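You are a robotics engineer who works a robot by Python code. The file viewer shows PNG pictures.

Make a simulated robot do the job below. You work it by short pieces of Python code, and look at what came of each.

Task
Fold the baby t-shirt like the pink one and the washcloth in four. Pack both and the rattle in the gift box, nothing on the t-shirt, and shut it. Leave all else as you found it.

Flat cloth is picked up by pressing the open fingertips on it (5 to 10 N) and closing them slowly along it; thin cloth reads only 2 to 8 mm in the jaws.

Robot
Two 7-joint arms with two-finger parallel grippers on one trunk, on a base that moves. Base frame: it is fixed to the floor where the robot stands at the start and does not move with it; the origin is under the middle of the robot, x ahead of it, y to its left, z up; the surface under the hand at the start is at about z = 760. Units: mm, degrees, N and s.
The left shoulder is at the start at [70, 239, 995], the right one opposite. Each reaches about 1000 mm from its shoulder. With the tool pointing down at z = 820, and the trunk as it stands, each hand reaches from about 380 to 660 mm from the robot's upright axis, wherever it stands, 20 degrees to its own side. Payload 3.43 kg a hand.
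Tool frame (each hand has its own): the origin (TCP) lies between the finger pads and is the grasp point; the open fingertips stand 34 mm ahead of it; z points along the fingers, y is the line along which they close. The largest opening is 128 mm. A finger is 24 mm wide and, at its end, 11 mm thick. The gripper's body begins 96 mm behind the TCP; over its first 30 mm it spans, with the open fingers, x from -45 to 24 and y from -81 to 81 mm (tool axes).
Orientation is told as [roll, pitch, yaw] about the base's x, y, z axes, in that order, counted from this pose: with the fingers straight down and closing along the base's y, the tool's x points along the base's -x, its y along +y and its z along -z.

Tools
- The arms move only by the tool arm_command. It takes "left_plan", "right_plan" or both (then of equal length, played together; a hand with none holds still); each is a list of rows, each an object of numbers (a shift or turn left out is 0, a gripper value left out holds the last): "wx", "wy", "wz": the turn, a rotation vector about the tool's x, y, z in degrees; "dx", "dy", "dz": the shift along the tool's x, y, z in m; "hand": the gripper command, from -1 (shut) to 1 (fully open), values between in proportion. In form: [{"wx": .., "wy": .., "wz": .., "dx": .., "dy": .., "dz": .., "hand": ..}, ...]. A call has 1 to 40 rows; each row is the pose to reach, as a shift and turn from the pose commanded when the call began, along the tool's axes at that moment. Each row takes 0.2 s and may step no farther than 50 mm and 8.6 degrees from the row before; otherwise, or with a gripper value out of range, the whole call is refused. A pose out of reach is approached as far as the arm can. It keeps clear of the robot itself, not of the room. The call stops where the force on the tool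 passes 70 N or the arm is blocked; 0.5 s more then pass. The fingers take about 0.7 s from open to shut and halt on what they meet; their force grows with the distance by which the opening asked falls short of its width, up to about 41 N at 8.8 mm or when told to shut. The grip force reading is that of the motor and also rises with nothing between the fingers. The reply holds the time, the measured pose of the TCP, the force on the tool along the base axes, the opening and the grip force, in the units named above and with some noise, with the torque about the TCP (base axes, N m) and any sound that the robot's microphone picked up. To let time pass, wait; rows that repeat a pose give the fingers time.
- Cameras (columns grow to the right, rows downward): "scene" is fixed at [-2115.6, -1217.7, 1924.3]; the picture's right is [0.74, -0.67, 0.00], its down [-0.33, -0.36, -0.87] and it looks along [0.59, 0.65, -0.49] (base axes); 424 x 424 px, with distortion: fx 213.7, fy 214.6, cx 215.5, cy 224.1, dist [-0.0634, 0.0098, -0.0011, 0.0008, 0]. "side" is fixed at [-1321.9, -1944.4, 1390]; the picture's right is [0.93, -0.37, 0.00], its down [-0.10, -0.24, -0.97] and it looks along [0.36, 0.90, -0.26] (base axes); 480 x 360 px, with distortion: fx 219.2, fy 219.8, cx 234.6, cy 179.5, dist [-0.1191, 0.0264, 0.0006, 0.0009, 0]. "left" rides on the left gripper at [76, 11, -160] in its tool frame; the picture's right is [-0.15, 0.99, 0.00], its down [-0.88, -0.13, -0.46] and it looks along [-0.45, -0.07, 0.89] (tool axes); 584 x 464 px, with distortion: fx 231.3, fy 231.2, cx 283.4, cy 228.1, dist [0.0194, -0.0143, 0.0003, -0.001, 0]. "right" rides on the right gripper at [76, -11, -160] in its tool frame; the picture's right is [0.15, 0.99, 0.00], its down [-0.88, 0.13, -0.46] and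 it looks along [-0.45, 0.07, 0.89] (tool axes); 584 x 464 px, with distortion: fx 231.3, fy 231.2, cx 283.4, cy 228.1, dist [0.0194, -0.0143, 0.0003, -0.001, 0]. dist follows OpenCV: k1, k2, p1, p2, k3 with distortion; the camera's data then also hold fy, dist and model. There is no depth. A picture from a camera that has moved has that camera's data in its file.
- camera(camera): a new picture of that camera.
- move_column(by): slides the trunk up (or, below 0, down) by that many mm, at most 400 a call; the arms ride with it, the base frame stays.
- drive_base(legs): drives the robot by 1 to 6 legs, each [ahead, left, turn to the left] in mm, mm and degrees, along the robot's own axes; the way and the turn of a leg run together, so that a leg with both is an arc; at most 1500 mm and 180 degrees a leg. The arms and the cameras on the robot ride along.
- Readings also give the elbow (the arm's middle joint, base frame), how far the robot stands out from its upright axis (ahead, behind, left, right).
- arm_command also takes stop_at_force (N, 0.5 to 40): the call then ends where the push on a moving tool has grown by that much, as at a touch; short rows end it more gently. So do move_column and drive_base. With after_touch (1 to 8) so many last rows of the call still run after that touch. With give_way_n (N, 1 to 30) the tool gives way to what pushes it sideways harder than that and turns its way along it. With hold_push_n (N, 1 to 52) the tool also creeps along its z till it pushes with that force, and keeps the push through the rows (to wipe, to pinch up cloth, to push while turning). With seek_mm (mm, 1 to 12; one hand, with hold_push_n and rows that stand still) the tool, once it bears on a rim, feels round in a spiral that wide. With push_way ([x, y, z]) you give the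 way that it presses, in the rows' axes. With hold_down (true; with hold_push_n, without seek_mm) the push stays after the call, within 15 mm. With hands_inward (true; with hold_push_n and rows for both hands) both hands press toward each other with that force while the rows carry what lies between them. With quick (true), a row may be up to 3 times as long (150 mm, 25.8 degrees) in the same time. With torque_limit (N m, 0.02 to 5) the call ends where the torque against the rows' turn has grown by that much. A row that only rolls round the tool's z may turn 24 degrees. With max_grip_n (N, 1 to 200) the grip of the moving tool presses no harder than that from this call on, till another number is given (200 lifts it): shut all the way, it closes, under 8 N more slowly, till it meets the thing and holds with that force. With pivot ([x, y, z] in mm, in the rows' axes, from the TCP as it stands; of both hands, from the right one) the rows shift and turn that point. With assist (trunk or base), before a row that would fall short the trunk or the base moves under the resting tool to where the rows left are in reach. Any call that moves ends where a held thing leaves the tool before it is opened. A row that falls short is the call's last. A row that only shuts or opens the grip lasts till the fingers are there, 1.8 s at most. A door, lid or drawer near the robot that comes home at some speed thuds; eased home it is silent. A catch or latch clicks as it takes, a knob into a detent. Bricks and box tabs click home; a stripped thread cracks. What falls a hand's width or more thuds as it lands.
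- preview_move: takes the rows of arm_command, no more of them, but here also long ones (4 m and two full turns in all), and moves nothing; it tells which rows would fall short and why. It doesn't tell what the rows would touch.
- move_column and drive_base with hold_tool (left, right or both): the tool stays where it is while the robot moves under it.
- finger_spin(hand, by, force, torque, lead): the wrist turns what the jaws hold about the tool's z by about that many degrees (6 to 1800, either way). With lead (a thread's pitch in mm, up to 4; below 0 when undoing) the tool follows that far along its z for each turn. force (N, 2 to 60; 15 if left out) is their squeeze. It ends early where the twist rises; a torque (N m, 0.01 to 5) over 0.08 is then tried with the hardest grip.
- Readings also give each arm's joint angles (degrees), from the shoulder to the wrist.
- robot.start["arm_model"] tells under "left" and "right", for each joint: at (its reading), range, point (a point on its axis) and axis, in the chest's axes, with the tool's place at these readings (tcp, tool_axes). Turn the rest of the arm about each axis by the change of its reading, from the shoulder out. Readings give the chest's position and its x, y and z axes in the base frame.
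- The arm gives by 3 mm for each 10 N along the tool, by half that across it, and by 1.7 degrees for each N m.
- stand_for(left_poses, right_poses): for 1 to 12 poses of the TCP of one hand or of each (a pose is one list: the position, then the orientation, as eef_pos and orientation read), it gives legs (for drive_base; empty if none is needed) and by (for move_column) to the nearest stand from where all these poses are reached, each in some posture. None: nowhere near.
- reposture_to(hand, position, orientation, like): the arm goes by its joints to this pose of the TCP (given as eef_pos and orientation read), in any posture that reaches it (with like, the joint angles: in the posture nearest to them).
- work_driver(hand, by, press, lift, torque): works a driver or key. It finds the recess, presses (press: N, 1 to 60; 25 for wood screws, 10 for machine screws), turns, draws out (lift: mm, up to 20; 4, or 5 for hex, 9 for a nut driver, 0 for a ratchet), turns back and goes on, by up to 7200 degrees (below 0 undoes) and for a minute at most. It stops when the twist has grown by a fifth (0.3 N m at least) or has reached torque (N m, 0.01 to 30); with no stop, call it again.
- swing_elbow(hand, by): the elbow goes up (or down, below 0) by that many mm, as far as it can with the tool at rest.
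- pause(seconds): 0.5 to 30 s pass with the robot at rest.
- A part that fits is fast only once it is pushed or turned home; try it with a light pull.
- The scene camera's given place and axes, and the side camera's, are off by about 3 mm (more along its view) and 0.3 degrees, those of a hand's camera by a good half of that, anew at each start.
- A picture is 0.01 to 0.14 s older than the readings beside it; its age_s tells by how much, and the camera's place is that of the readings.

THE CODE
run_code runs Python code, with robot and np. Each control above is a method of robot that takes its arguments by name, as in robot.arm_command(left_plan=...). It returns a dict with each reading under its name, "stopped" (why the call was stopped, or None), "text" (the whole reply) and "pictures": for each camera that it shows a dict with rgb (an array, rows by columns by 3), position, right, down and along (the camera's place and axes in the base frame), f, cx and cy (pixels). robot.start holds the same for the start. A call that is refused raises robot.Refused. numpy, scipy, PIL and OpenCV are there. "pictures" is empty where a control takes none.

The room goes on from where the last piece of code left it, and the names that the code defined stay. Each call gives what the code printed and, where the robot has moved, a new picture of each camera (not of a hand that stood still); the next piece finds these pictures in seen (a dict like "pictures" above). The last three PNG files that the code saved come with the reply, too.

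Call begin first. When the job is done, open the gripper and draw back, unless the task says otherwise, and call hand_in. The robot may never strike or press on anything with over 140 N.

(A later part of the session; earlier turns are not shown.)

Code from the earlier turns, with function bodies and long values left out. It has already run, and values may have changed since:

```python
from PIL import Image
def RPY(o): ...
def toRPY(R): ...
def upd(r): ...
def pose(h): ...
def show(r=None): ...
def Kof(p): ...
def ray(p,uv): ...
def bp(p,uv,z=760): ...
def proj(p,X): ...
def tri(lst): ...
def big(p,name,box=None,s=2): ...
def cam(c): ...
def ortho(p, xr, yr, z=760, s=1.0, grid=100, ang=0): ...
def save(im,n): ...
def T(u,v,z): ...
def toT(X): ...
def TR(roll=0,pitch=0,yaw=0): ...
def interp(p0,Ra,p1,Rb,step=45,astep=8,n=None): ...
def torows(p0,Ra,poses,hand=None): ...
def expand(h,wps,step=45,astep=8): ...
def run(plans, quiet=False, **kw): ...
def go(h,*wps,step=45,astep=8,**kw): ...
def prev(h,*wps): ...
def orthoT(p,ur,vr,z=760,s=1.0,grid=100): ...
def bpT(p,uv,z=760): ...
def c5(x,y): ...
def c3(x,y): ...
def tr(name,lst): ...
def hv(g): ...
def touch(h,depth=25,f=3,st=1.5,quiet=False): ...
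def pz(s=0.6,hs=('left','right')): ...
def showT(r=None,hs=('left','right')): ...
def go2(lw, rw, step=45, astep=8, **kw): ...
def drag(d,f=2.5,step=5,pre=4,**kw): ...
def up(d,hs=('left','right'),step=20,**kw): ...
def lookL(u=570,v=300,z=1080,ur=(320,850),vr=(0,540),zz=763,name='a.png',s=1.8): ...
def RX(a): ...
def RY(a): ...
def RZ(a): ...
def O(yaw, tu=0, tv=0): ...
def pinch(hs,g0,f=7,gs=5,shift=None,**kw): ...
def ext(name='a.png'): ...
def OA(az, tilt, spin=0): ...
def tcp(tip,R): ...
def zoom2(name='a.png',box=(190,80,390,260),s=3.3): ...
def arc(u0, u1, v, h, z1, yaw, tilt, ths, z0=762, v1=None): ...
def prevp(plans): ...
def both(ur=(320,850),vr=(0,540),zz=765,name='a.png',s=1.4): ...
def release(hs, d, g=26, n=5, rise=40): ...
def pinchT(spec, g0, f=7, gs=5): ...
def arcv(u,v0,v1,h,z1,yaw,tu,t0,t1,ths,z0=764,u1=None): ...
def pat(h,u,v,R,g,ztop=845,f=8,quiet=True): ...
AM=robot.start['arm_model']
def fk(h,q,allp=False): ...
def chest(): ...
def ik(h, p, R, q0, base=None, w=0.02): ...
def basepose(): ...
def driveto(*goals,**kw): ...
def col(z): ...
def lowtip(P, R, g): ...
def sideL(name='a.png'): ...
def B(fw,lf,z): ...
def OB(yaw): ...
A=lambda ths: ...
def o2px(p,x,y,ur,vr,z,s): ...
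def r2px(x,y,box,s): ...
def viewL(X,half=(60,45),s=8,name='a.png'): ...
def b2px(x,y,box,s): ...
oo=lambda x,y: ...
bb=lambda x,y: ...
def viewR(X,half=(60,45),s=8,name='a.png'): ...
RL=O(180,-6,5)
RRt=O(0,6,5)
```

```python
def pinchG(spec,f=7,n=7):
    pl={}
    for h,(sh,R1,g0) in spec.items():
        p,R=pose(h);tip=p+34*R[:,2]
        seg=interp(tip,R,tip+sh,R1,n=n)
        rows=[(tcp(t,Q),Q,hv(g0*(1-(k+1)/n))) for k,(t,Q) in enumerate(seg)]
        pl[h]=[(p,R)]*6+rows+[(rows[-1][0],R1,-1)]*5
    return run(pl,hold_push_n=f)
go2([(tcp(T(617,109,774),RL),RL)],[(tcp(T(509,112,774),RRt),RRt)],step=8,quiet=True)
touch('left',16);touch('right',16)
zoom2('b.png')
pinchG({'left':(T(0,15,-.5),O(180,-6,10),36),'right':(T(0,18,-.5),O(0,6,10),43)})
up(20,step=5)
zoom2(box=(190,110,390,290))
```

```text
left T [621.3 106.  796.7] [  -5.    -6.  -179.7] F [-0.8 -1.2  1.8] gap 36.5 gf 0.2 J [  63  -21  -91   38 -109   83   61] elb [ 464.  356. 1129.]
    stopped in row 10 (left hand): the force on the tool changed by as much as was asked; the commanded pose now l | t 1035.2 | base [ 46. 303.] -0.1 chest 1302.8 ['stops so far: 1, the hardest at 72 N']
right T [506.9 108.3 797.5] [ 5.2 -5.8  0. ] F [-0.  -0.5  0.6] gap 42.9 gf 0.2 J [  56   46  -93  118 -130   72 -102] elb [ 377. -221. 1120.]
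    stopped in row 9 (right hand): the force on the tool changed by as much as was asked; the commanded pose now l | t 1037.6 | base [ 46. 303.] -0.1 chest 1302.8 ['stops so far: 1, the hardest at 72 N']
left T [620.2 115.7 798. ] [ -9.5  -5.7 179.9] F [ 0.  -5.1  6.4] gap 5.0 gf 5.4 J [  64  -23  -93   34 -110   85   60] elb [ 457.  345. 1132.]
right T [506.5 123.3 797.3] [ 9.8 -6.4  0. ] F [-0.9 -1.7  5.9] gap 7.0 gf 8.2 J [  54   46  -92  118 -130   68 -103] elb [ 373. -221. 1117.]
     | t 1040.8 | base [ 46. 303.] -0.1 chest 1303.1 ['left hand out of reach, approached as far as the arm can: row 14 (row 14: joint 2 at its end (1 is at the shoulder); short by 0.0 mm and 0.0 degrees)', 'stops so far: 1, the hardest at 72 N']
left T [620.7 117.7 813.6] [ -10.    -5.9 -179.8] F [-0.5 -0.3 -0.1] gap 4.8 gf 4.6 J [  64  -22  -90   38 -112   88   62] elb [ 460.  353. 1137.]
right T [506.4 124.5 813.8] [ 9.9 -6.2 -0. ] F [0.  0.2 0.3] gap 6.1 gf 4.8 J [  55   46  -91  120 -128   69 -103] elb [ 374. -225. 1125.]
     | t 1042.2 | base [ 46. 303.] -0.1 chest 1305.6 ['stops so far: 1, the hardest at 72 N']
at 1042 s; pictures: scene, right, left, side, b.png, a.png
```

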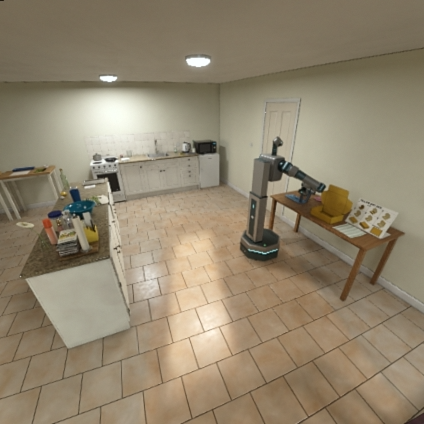

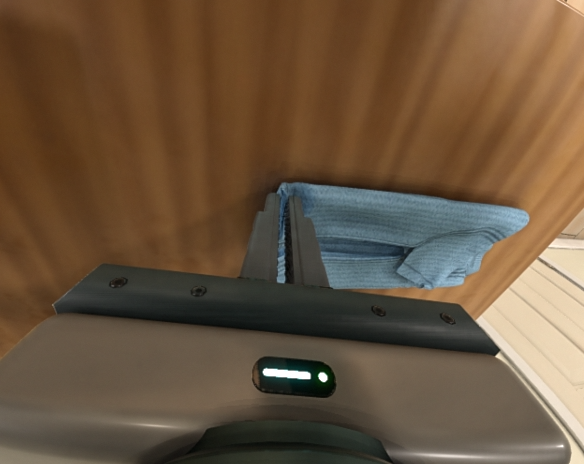

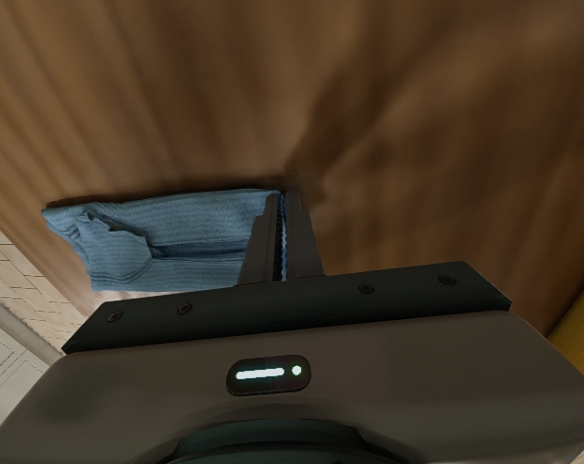

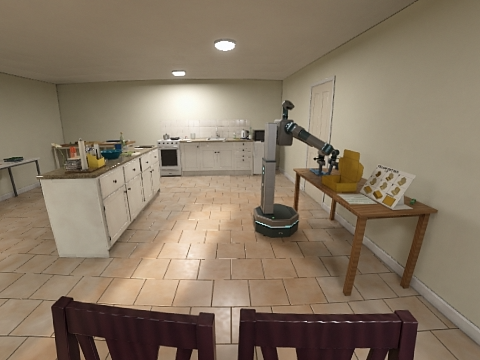

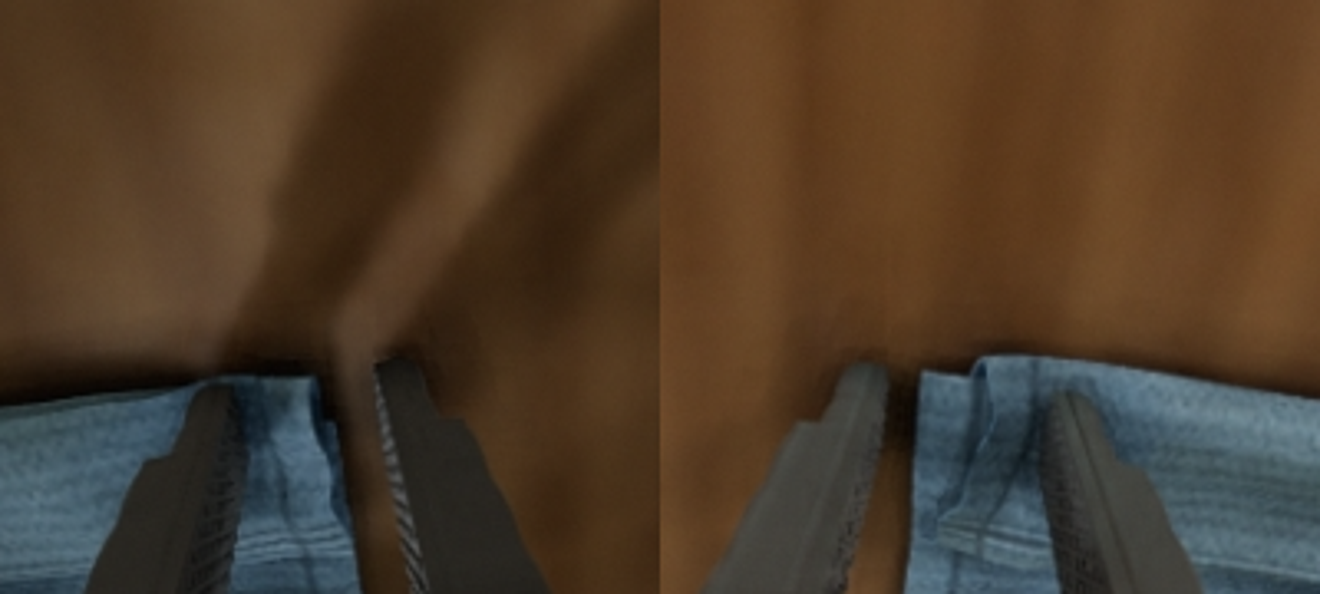

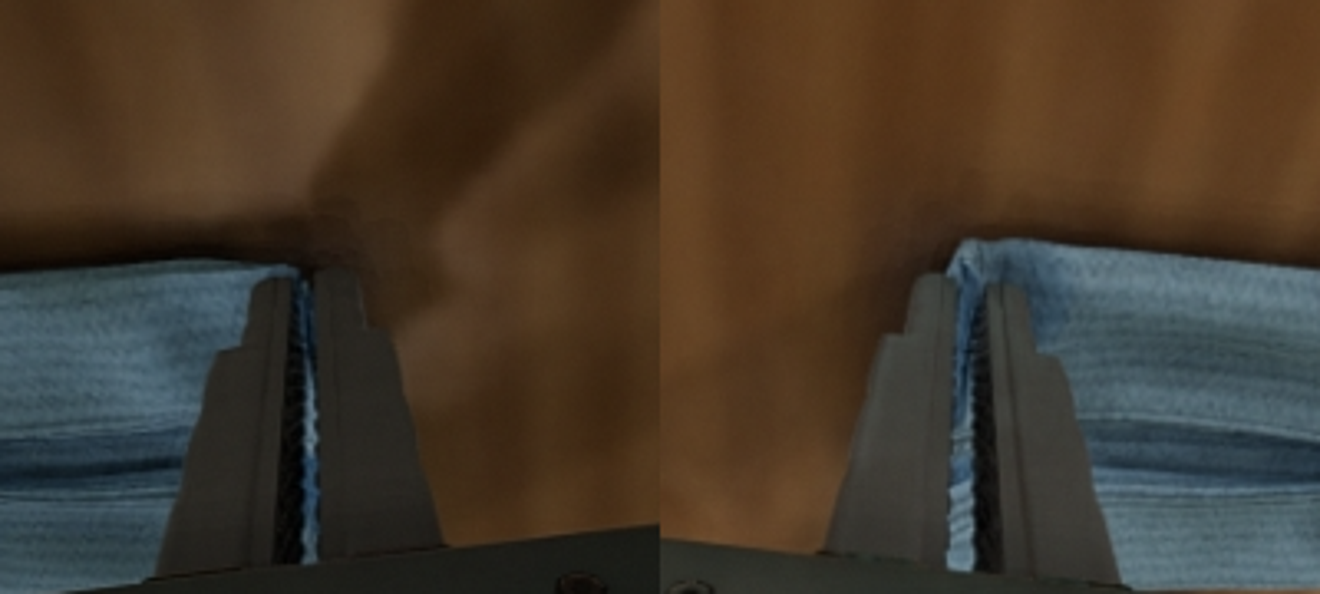

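```python
run({h:[(pose(h)[0],pose(h)[1],-1)]*3 for h in ('left','right')})
ths2=np.arange(10,181,5)
L=arcv(617,123.5,411,117,785,180,-6,10,-25,ths2,z0=764,u1=615)
Rr=arcv(510,130,405,112,785,0,6,10,-25,ths2,z0=764,u1=511)
prevp({'left':L,'right':Rr})
```

```text
left T [621.  118.3 813.8] [ -10.    -5.9 -179.8] F [-1.2 -0.7  0.5] gap 4.8 gf 4.3 J [  64  -22  -90   38 -112   88   62] elb [ 463.  351. 1137.]
right T [506.5 124.7 813.7] [ 9.9 -6.2 -0. ] F [0.1 1.3 0.3] gap 6.1 gf 5.0 J [  55   46  -91  120 -128   69 -103] elb [ 374. -225. 1125.]
     | t 1042.8 | base [ 46. 303.] -0.1 chest 1305.6 ['stops so far: 1, the hardest at 72 N']
every row is in reach
at 1043 s; pictures: scene, side
```

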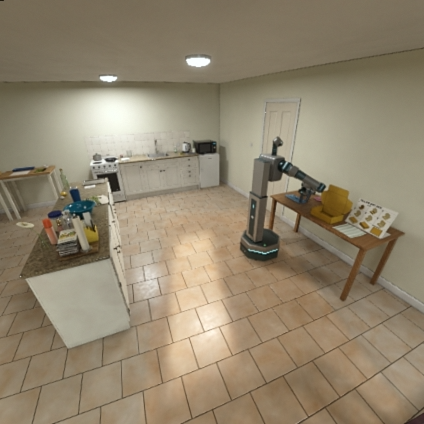

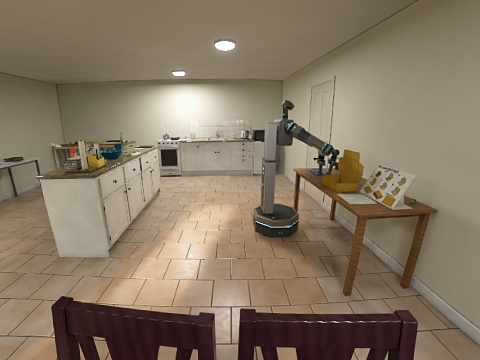

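```python
run({h:[(pose(h)[0],pose(h)[1],-1)]*6 for h in ('left','right')})
```

```text
left T [620.9 118.3 813.7] [ -10.    -5.9 -179.8] F [0.5 0.3 0.2] gap 4.8 gf 4.5 J [  64  -22  -90   38 -112   88   62] elb [ 463.  351. 1137.]
right T [506.4 124.8 813.6] [ 9.9 -6.2 -0. ] F [ 0.3  1.  -0.3] gap 6.1 gf 5.3 J [  55   46  -91  120 -128   69 -103] elb [ 374. -225. 1125.]
     | t 1044.1 | base [ 46. 303.] -0.1 chest 1305.6 ['stops so far: 1, the hardest at 72 N']
at 1044 s; pictures: scene, side
```

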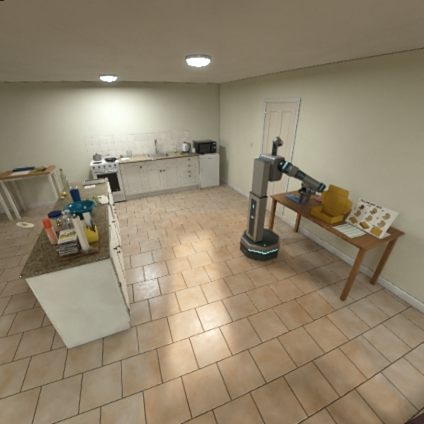

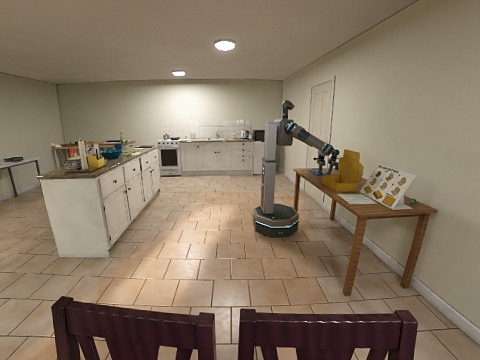

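```python
up(-13,step=5)
run({h:[(pose(h)[0],pose(h)[1],hv(g))]*2+[(pose(h)[0],pose(h)[1],-1)]*6 for h,g in (('left',4.5),('right',5.5))})
zoom2(box=(190,110,390,290))
```

```text
left T [619.7 118.6 801.1] [ -10.    -5.9 -179.8] F [0.2 0.3 0.3] gap 4.8 gf 5.0 J [  63  -23  -91   35 -113   87   60] elb [ 455.  346. 1135.]
right T [507.4 126.  801.7] [ 9.9 -6.3 -0. ] F [ 0.6 -0.   2.8] gap 6.1 gf 4.9 J [  54   46  -91  118 -129   68 -103] elb [ 374. -223. 1118.]
     | t 1045.3 | base [ 46. 303.] -0.1 chest 1305.7 ['stops so far: 1, the hardest at 72 N']
left T [619.7 118.5 801.1] [ -10.    -5.9 -179.8] F [ 0.5 -0.5  0.1] gap 4.8 gf 4.5 J [  63  -23  -91   35 -113   87   60] elb [ 455.  346. 1135.]
right T [507.4 125.6 801.5] [ 9.9 -6.3 -0. ] F [ 1.1 -1.2  3.2] gap 6.1 gf 4.9 J [  54   46  -91  118 -129   68 -103] elb [ 374. -223. 1118.]
     | t 1051.8 | base [ 46. 303.] -0.1 chest 1305.7 ['stops so far: 1, the hardest at 72 N']
at 1052 s; pictures: scene, right, left, side, a.png
```

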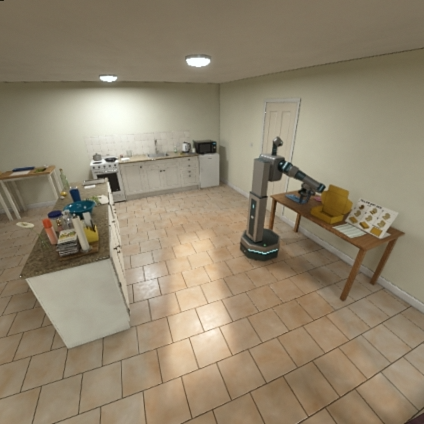

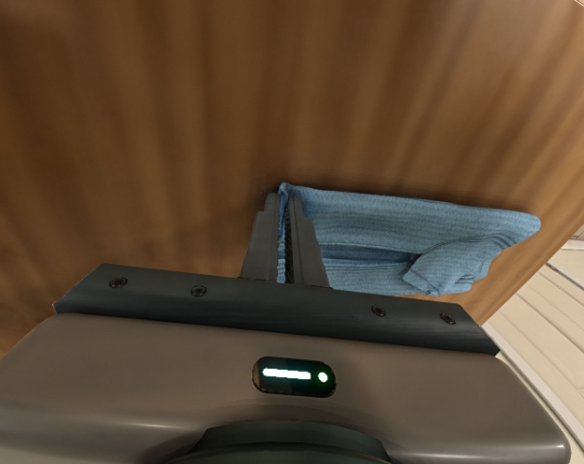

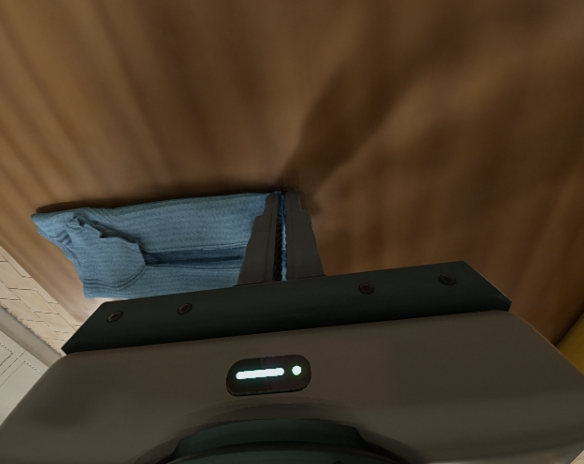

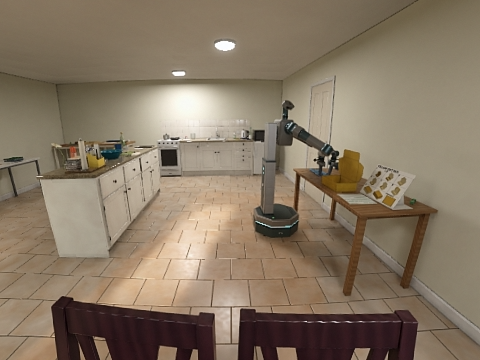

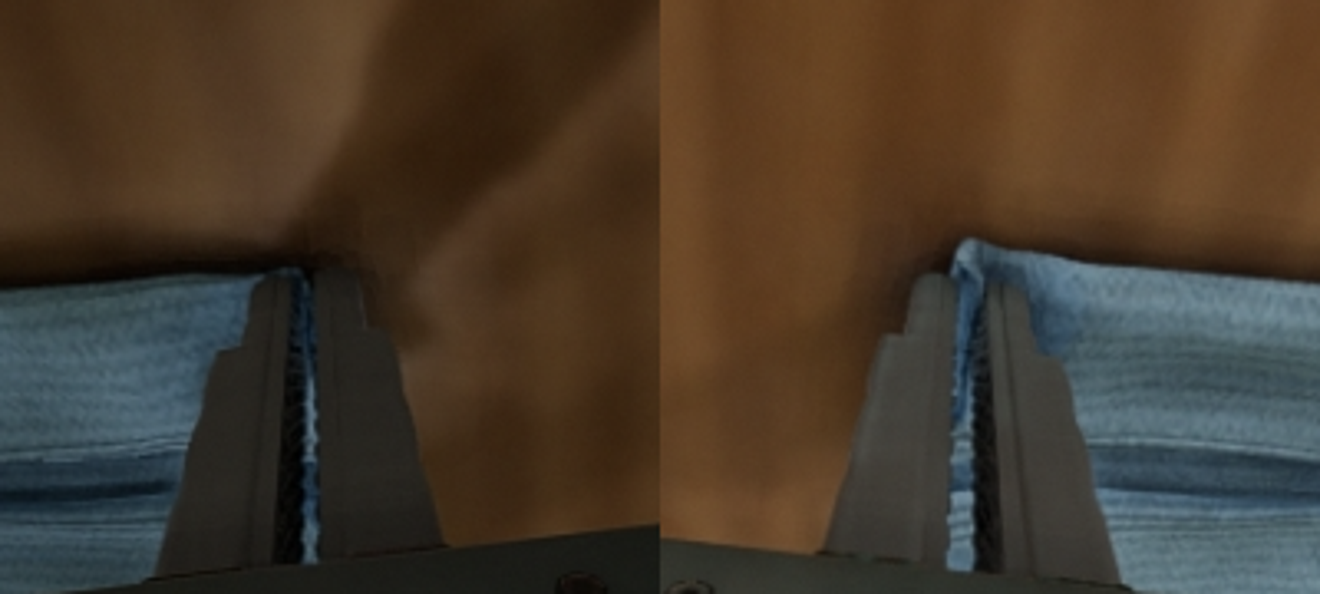

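```python
L0=arcv(617,123.5,411,117,785,180,-6,10,-25,[5],z0=764,u1=615); R0_=arcv(510,130,405,112,785,0,6,10,-25,[5],z0=764,u1=511)
run({'left':L0+L[:15],'right':R0_+Rr[:15]})
```

```text
left T [620.6 245.2 921.7] [  5.4  -6.2 179.8] F [-0.   0.4  0.2] gap 4.6 gf 4.5 J [  68   10  -80   85 -105   90   73] elb [ 513.  578. 1152.]
right T [506.9 246.1 917.6] [-5.6 -5.8  0.2] F [ 0.8 -0.4  0.3] gap 6.1 gf 4.7 J [  67   22  -90  120 -118   99  -83] elb [ 489.  -68. 1151.]
     | t 1056.4 | base [ 46. 303.] -0.1 chest 1306.3 ['stops so far: 1, the hardest at 72 N']
at 1056 s; pictures: scene, right, left, side
```

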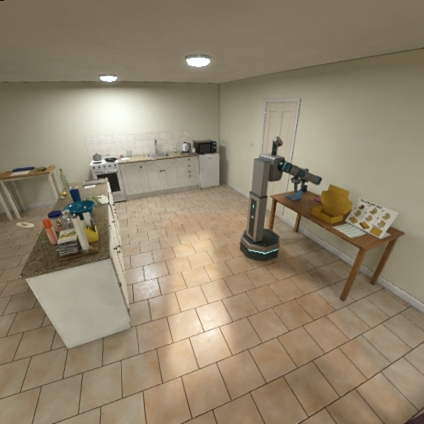

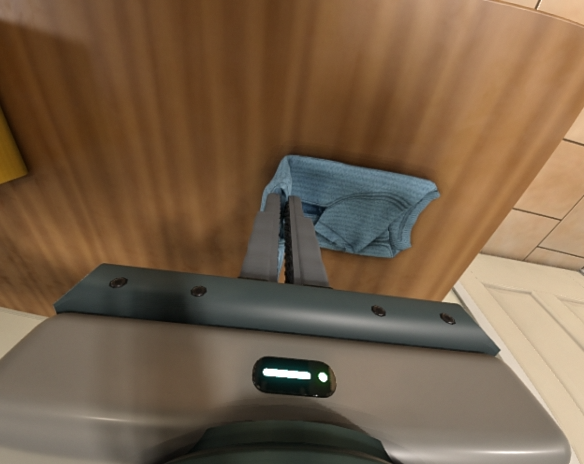

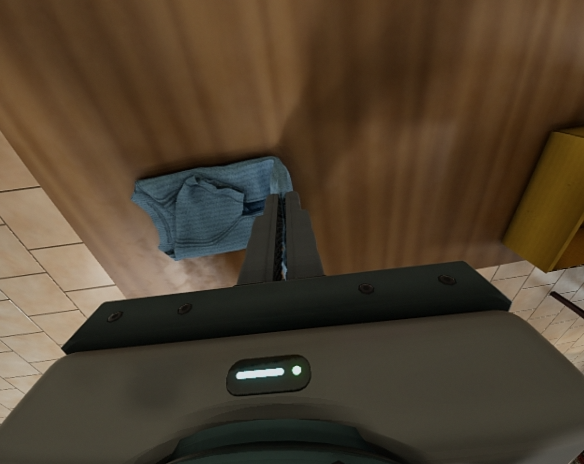

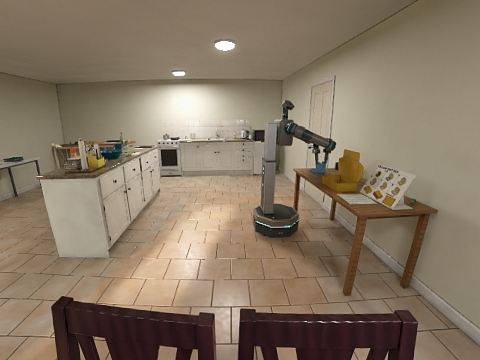

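```python
run({'left':L[15:],'right':Rr[15:]})
both(ur=(420,720),vr=(200,520),zz=772,s=2.3)
```

```text
left T [618.9 425.  815.3] [  25.3   -5.9 -179.7] F [0.2 0.1 1.2] gap 3.3 gf 40.7 J [  51   36  -72   91 -100   68   48] elb [ 407.  768. 1083.]
right T [507.2 419.6 815.8] [-24.8  -5.9  -0.2] F [ 0.8  0.5 -1. ] gap 3.8 gf 41.6 J [  68  -14 -110   76 -110   97  -82] elb [ 488.  199. 1146.]
     | t 1061.7 | base [ 46. 303.] -0.1 chest 1304.1 ['stops so far: 1, the hardest at 72 N']
at 1062 s; pictures: scene, right, left, side, a.png
```

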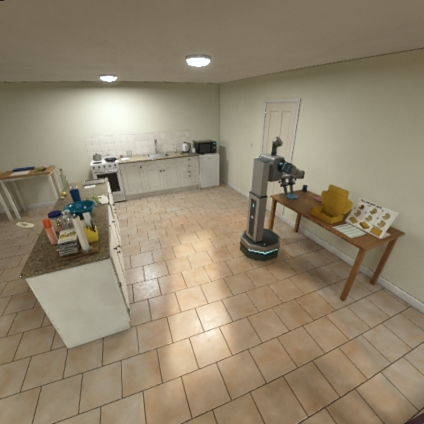

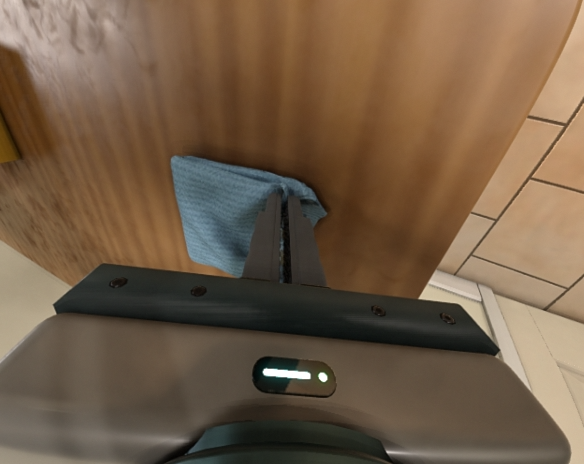

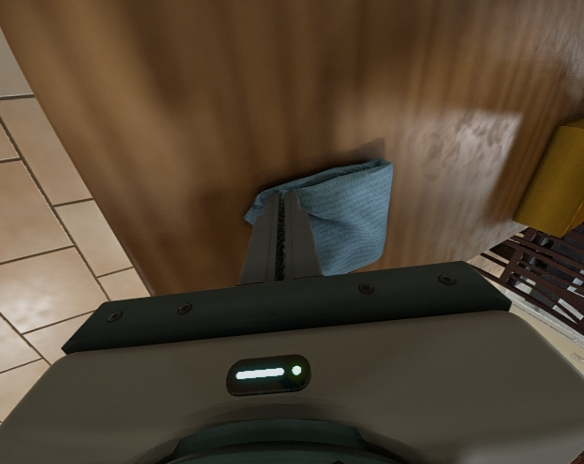

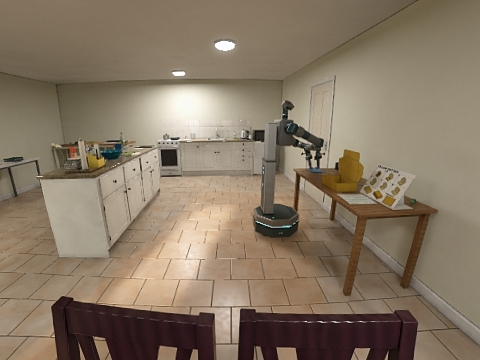

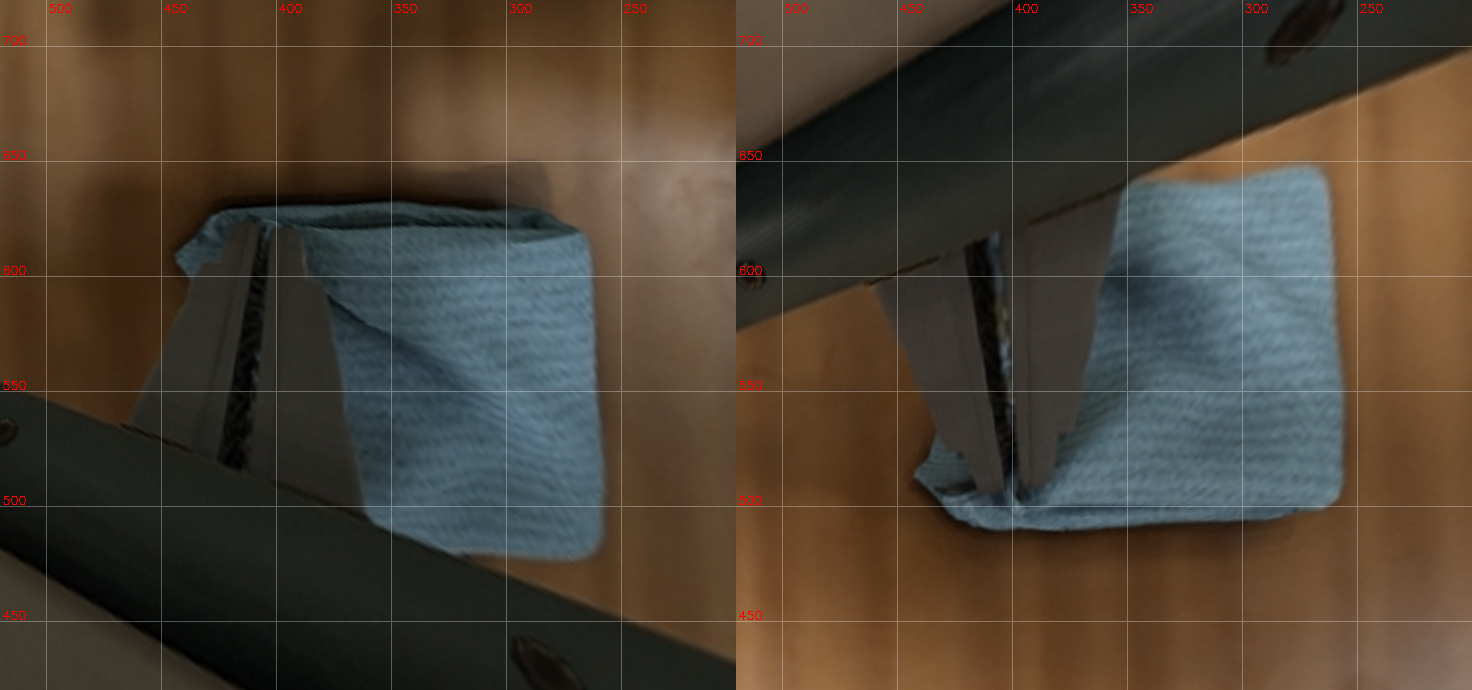

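```python
run({h:[(pose(h)[0]+T(0,2*k,0),pose(h)[1],-1) for k in (1,2)] for h in ('left','right')},quiet=True)
release(['left','right'],T(0,14,0),g=22,n=4)
go2([(T(650,440,930),O(180,-3,-10))],[(T(480,380,930),O(0,3,-10))],quiet=True)
go('right',(T(450,150,950),O(0)),(T(450,20,950),O(-30)),quiet=True)
go('left',(T(620,400,1000),O(135)),quiet=True)
p=lookL(570,400,1000,ur=(420,720),vr=(200,560),zz=775,s=2.6)
```

```text
left T [619.  444.9 860.8] [ 25.3  -6.  180. ] F [ 0.  -0.7 -0.6] gap 22.5 gf 0.1 J [ 54  39 -70  95 -97  72  49] elb [ 406.  788. 1104.]
right T [507.7 438.7 860.6] [-24.9  -5.9  -0.1] F [ 0.3 -0.   0.5] gap 22.1 gf 0.1 J [  72  -16 -107   77 -107  101  -81] elb [ 493.  213. 1167.]
     | t 1064.9 | base [ 46. 303.] -0.1 chest 1304.1 ['stops so far: 1, the hardest at 72 N']
at 1074 s; pictures: scene, right, left, side, a.png
```

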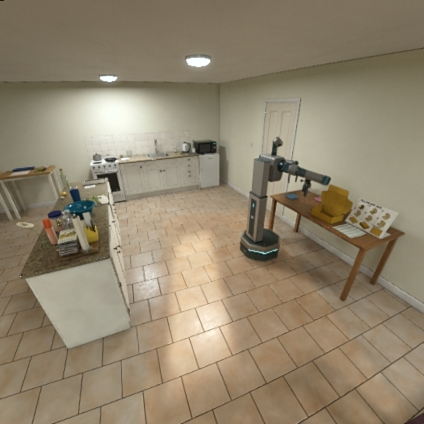

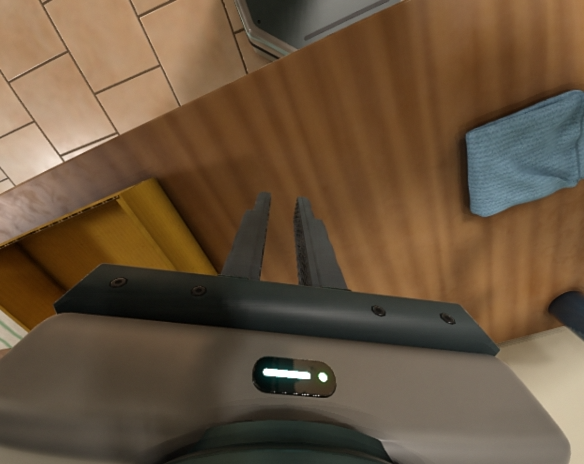

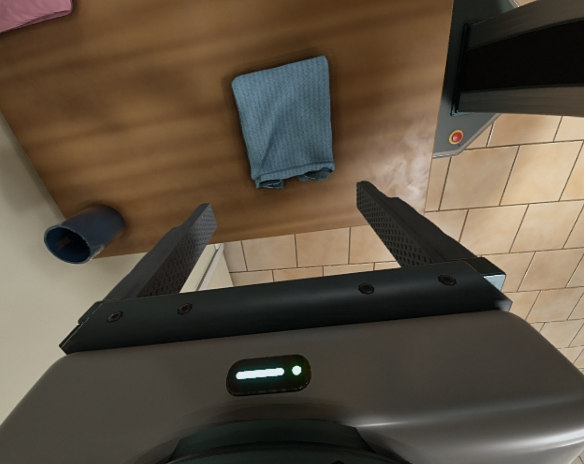

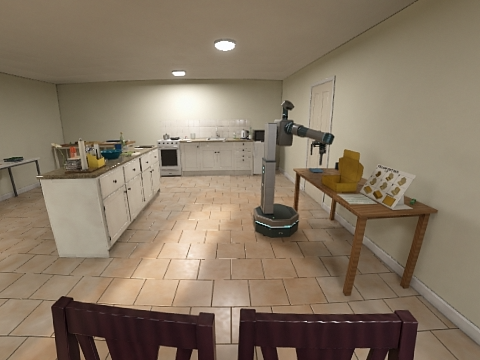

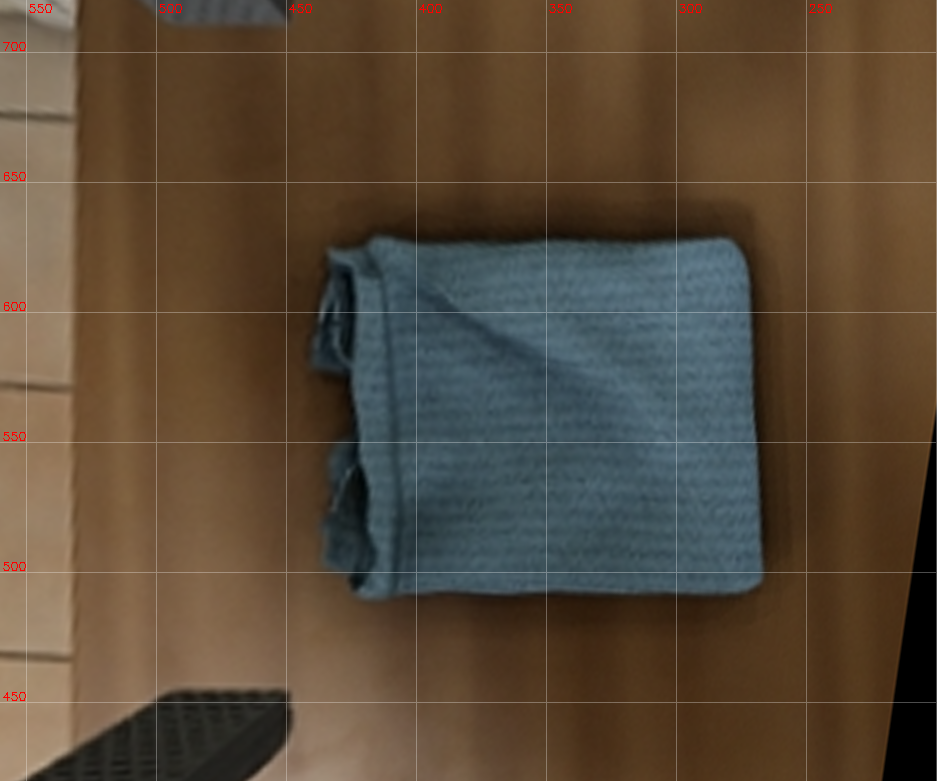

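```python
prev('left',(T(560,560,950),O(45,0,-20)),(T(560,620,870),O(0,0,-50)),(T(560,620,800),O(0,0,-80)))
prev('left',(T(560,600,900),O(90,0,-45)),(T(560,620,800),O(90,0,-85)))
print(AM['left']['range'])
```

```text
left hand would fall short: row 7, 8 (row 7: joint 7 at its end (1 is at the shoulder); short by 24.0 mm and 11.0 degrees; another posture of the arm reaches the last pose; with assist the robot looks for a place from which the rows are in reach)
every row is in reach
[[-66.0, 170.0], [-23.0, 147.0], [-147.0, 147.0], [2.0, 144.0], [-164.0, 164.0], [-115.0, 115.0], [-172.0, 172.0]]
at 1074 s; pictures: scene, side
```

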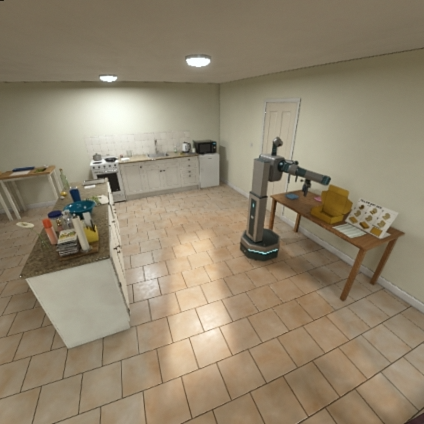

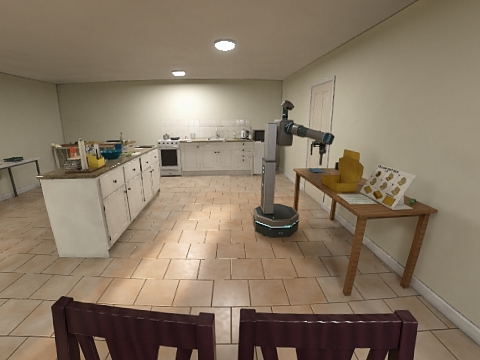

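```python
go('left',(T(560,600,900),O(90,0,-45)),(T(560,600,790),O(90,0,-85)),(T(560,585,755),O(90,0,-90)))
p=cam('left');c=proj(p,T(560,435,772))[0].round().astype(int);print(c)
im=p['rgb'][c[1]-50:c[1]+35,c[0]-75:c[0]+75]
Image.fromarray(im).resize((im.shape[1]*8,im.shape[0]*8),Image.LANCZOS).save('a.png')
```

```text
left T [557.4 587.2 753.8] [ 40.5  89.9 130.8] F [ 0.3  0.6 -0.2] gap 128.1 gf 0.1 J [  31   33  -56   29  -28   97 -133] elb [323. 749. 992.]
     | t 1077.1 | base [ 46. 303.] -0.1 chest 1304.0 ['stops so far: 1, the hardest at 72 N']
[281 161]
at 1077 s; pictures: scene, left, side, a.png
```

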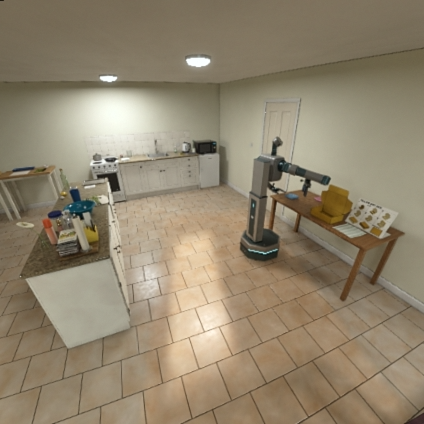

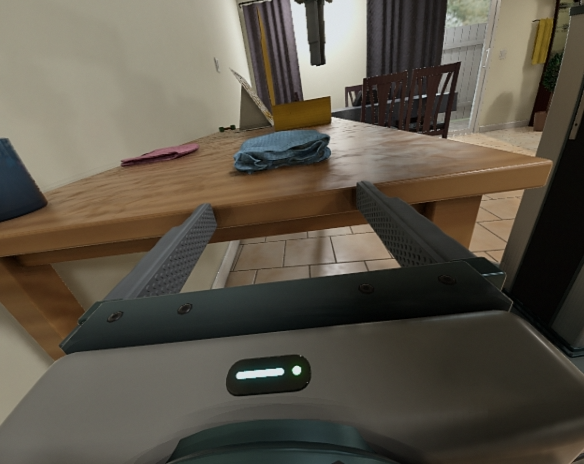

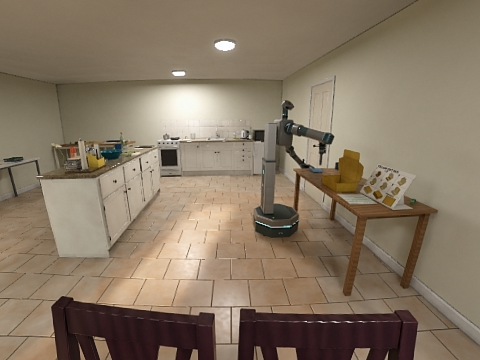

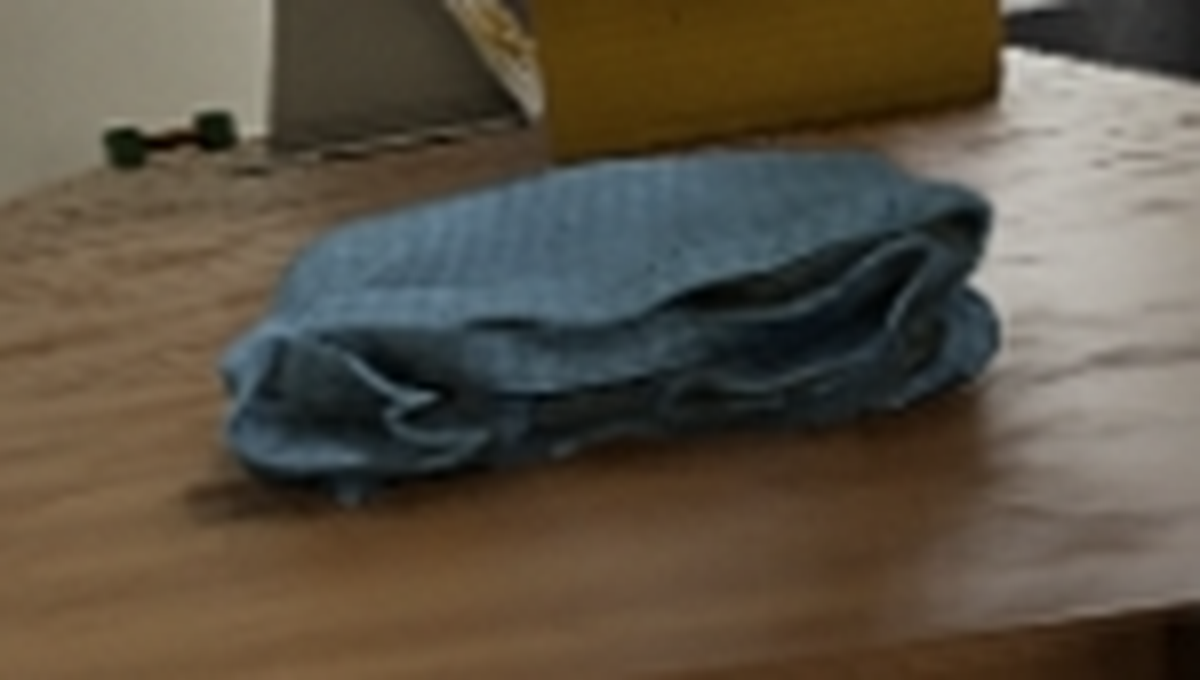

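```python
go('left',(T(560,620,820),O(90,0,-80)),(T(540,600,930),O(90,0,-40)),(T(430,520,1000),O(60,0,0),1))
go('right',(T(410,40,1000),O(-30),1))
driveto((46,-680,0))
```

```text
left T [ 430.2  516.8 1001.3] [ 0.1  0.3 59.8] F [-0.3  0.7  0.6] gap 128.1 gf 0.0 J [  71   51  -80  143 -102   96  -30] elb [ 396.  853. 1208.]
     | t 1081.2 | base [ 46. 303.] -0.1 chest 1300.3 ['stops so far: 1, the hardest at 72 N']
right T [415.2  38.3 995.4] [ -0.2   0.2 -30.2] F [ 0.2 -0.3  0.2] gap 128.1 gf 0.1 J [  78   60  -91  144 -103   88  -65] elb [ 348. -294. 1248.]
     | t 1082.5 | base [ 46. 303.] -0.1 chest 1300.3 ['right hand out of reach, approached as far as the arm can: row 2 (row 2: joint 4 at its end (1 is at the shoulder); short by 6.0 mm and 0.0 degrees)', 'stops so far: 1, the hardest at 72 N']
left T [ 433.2 -470.5 1002.1] [ 0.1  0.3 60.5] F [-0.4 -0.1 -0.7] gap 128.1 gf 0.1 J [  71   51  -80  142 -102   96  -30] elb [ 393. -132. 1209.]
right T [ 426.  -950.   994.6] [ -0.2   0.3 -29.5] F [-0.  -0.2  0. ] gap 128.1 gf 0.2 J [  78   60  -91  144 -103   88  -65] elb [  362. -1280.  1250.]
     | t 1087.5 | base [  51. -690.] 0.7 chest 1300.4 ['stops so far: 1, the hardest at 72 N']
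at 1087 s; pictures: scene, right, left, side
```

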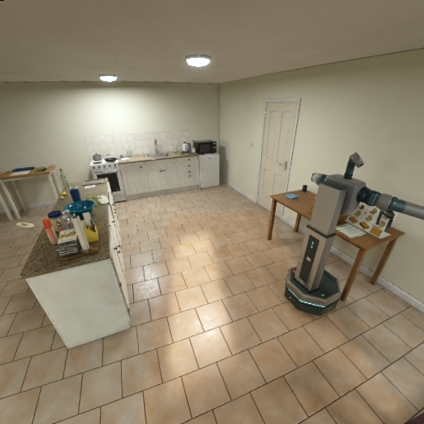

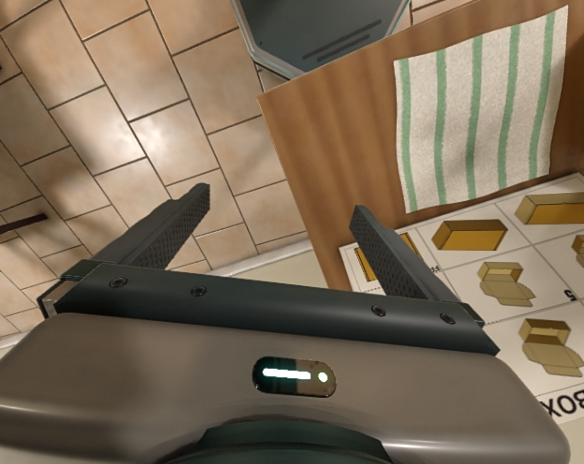

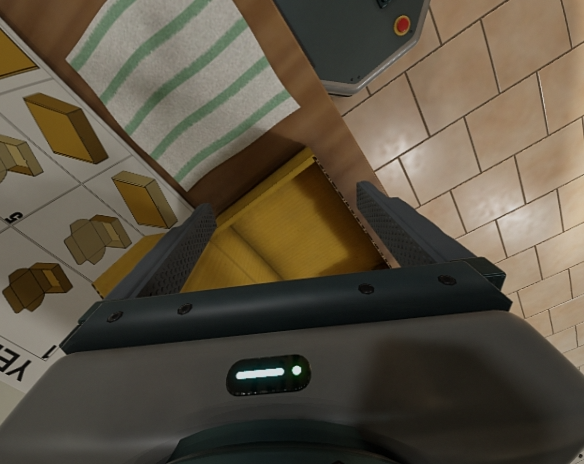

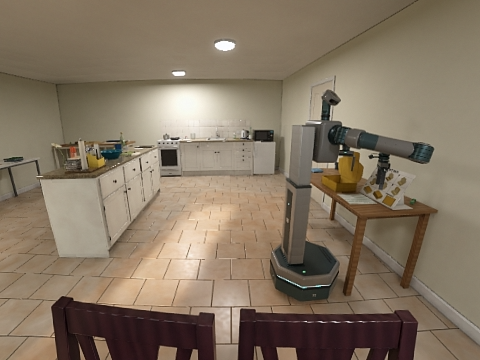

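```python
go('right',(T(460,-850,1000),O(-80),1))
both(ur=(300,750),vr=(-960,-420),zz=761,s=1.4)
```

```text
right T [ 458.2 -848.4  999.3] [ -0.3   0.  -80. ] F [-0.3  0.3 -0.4] gap 128.1 gf 0.0 J [  77   42  -87  138 -101   93   -4] elb [  456. -1186.  1226.]
     | t 1090.2 | base [  51. -690.] 0.7 chest 1299.9 ['stops so far: 1, the hardest at 72 N']
at 1090 s; pictures: scene, right, side, a.png
```

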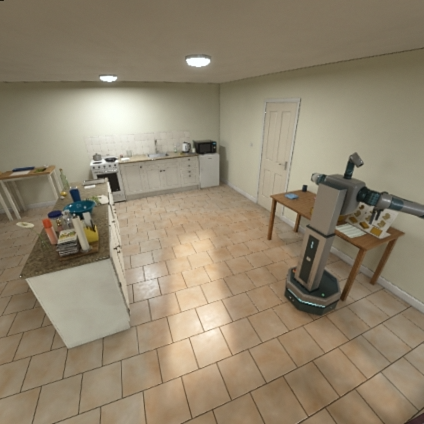

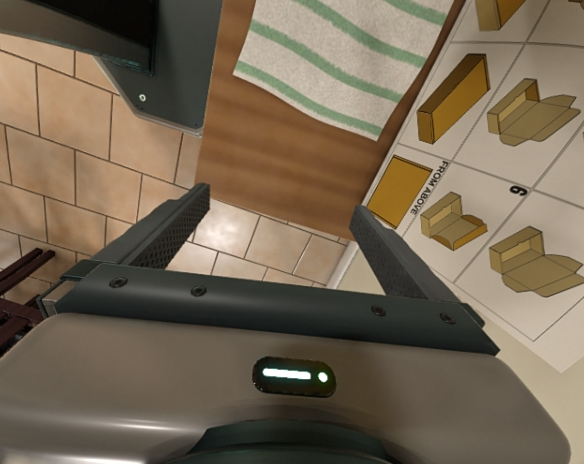

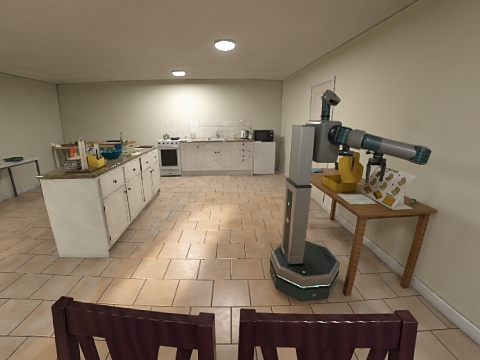

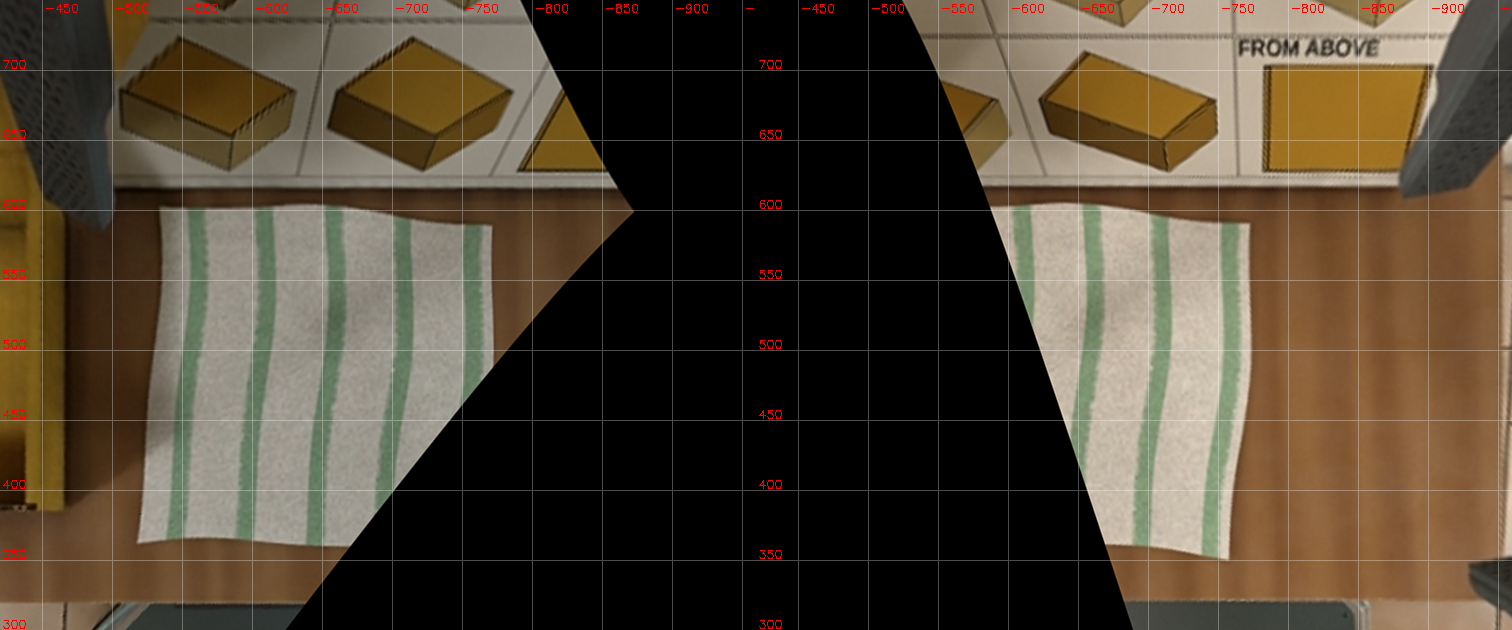

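```python
driveto((46,-755,0))
go('right',(T(470,-748,900),O(-93.4),1),(T(470,-748,806),O(-93.4),1),step=30)
touch('right',18)
p,R=pose('right')
seg=interp(p,R,T(455,-863,p[2]),O(-90),n=28)
run({'right':[(p,R)]*4+seg},hold_push_n=3)
up(30,hs=('right',),step=10)
go('right',(T(460,-900,1020),O(-80),1),quiet=True)
both(ur=(300,750),vr=(-960,-500),zz=761,s=1.6)
```

```text
left T [ 429.2 -532.7 1001. ] [ 0.   0.2 60.6] F [ 0.1  0.7 -0.6] gap 128.1 gf 0.0 J [  71   51  -80  143 -101   96  -30] elb [ 390. -196. 1208.]
right T [ 454.6 -913.4  999.8] [  0.   -0.2 -80.1] F [-0.6  0.2 -0.3] gap 128.1 gf 0.1 J [  77   42  -87  138 -101   93   -4] elb [  451. -1253.  1226.]
     | t 1092.0 | base [  46. -752.] 0.5 chest 1300.3 ['stops so far: 1, the hardest at 72 N']
right T [ 470.1 -748.1  806.2] [ -0.3   0.  -93.3] F [-0.6  0.5  0. ] gap 128.1 gf 0.0 J [  60   17  -98  110 -122   86   10] elb [  481. -1083.  1089.]
     | t 1094.8 | base [  46. -752.] 0.5 chest 1299.8 ['stops so far: 1, the hardest at 72 N']
right T [ 469.8 -748.2  795.9] [ -0.2   0.  -93.3] F [-1.2  0.7  1.6] gap 128.1 gf 0.1 J [  60   17  -98  109 -123   85   10] elb [  477. -1083.  1085.]
    stopped in row 10 (right hand): the force on the tool changed by as much as was asked; the commanded pose now  | t 1097.3 | base [  46. -752.] 0.5 chest 1299.7 ['stops so far: 1, the hardest at 72 N']
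right T [ 454.7 -862.1  796.6] [  0.    0.  -90.3] F [-0.1  0.4  2.3] gap 128.1 gf 0.0 J [  60   33 -100  120 -126   81    3] elb [  444. -1194.  1102.]
     | t 1104.2 | base [  46. -752.] 0.5 chest 1299.1 ['stops so far: 1, the hardest at 72 N']
right T [ 454.2 -863.7  824.4] [ -0.1   0.  -90.3] F [-0.9  0.   0.4] gap 128.1 gf 0.1 J [  62   33  -99  123 -124   84    4] elb [  448. -1199.  1118.]
     | t 1105.3 | base [  46. -752.] 0.5 chest 1299.0 ['stops so far: 1, the hardest at 72 N']
at 1107 s; pictures: scene, right, left, side, a.png
```

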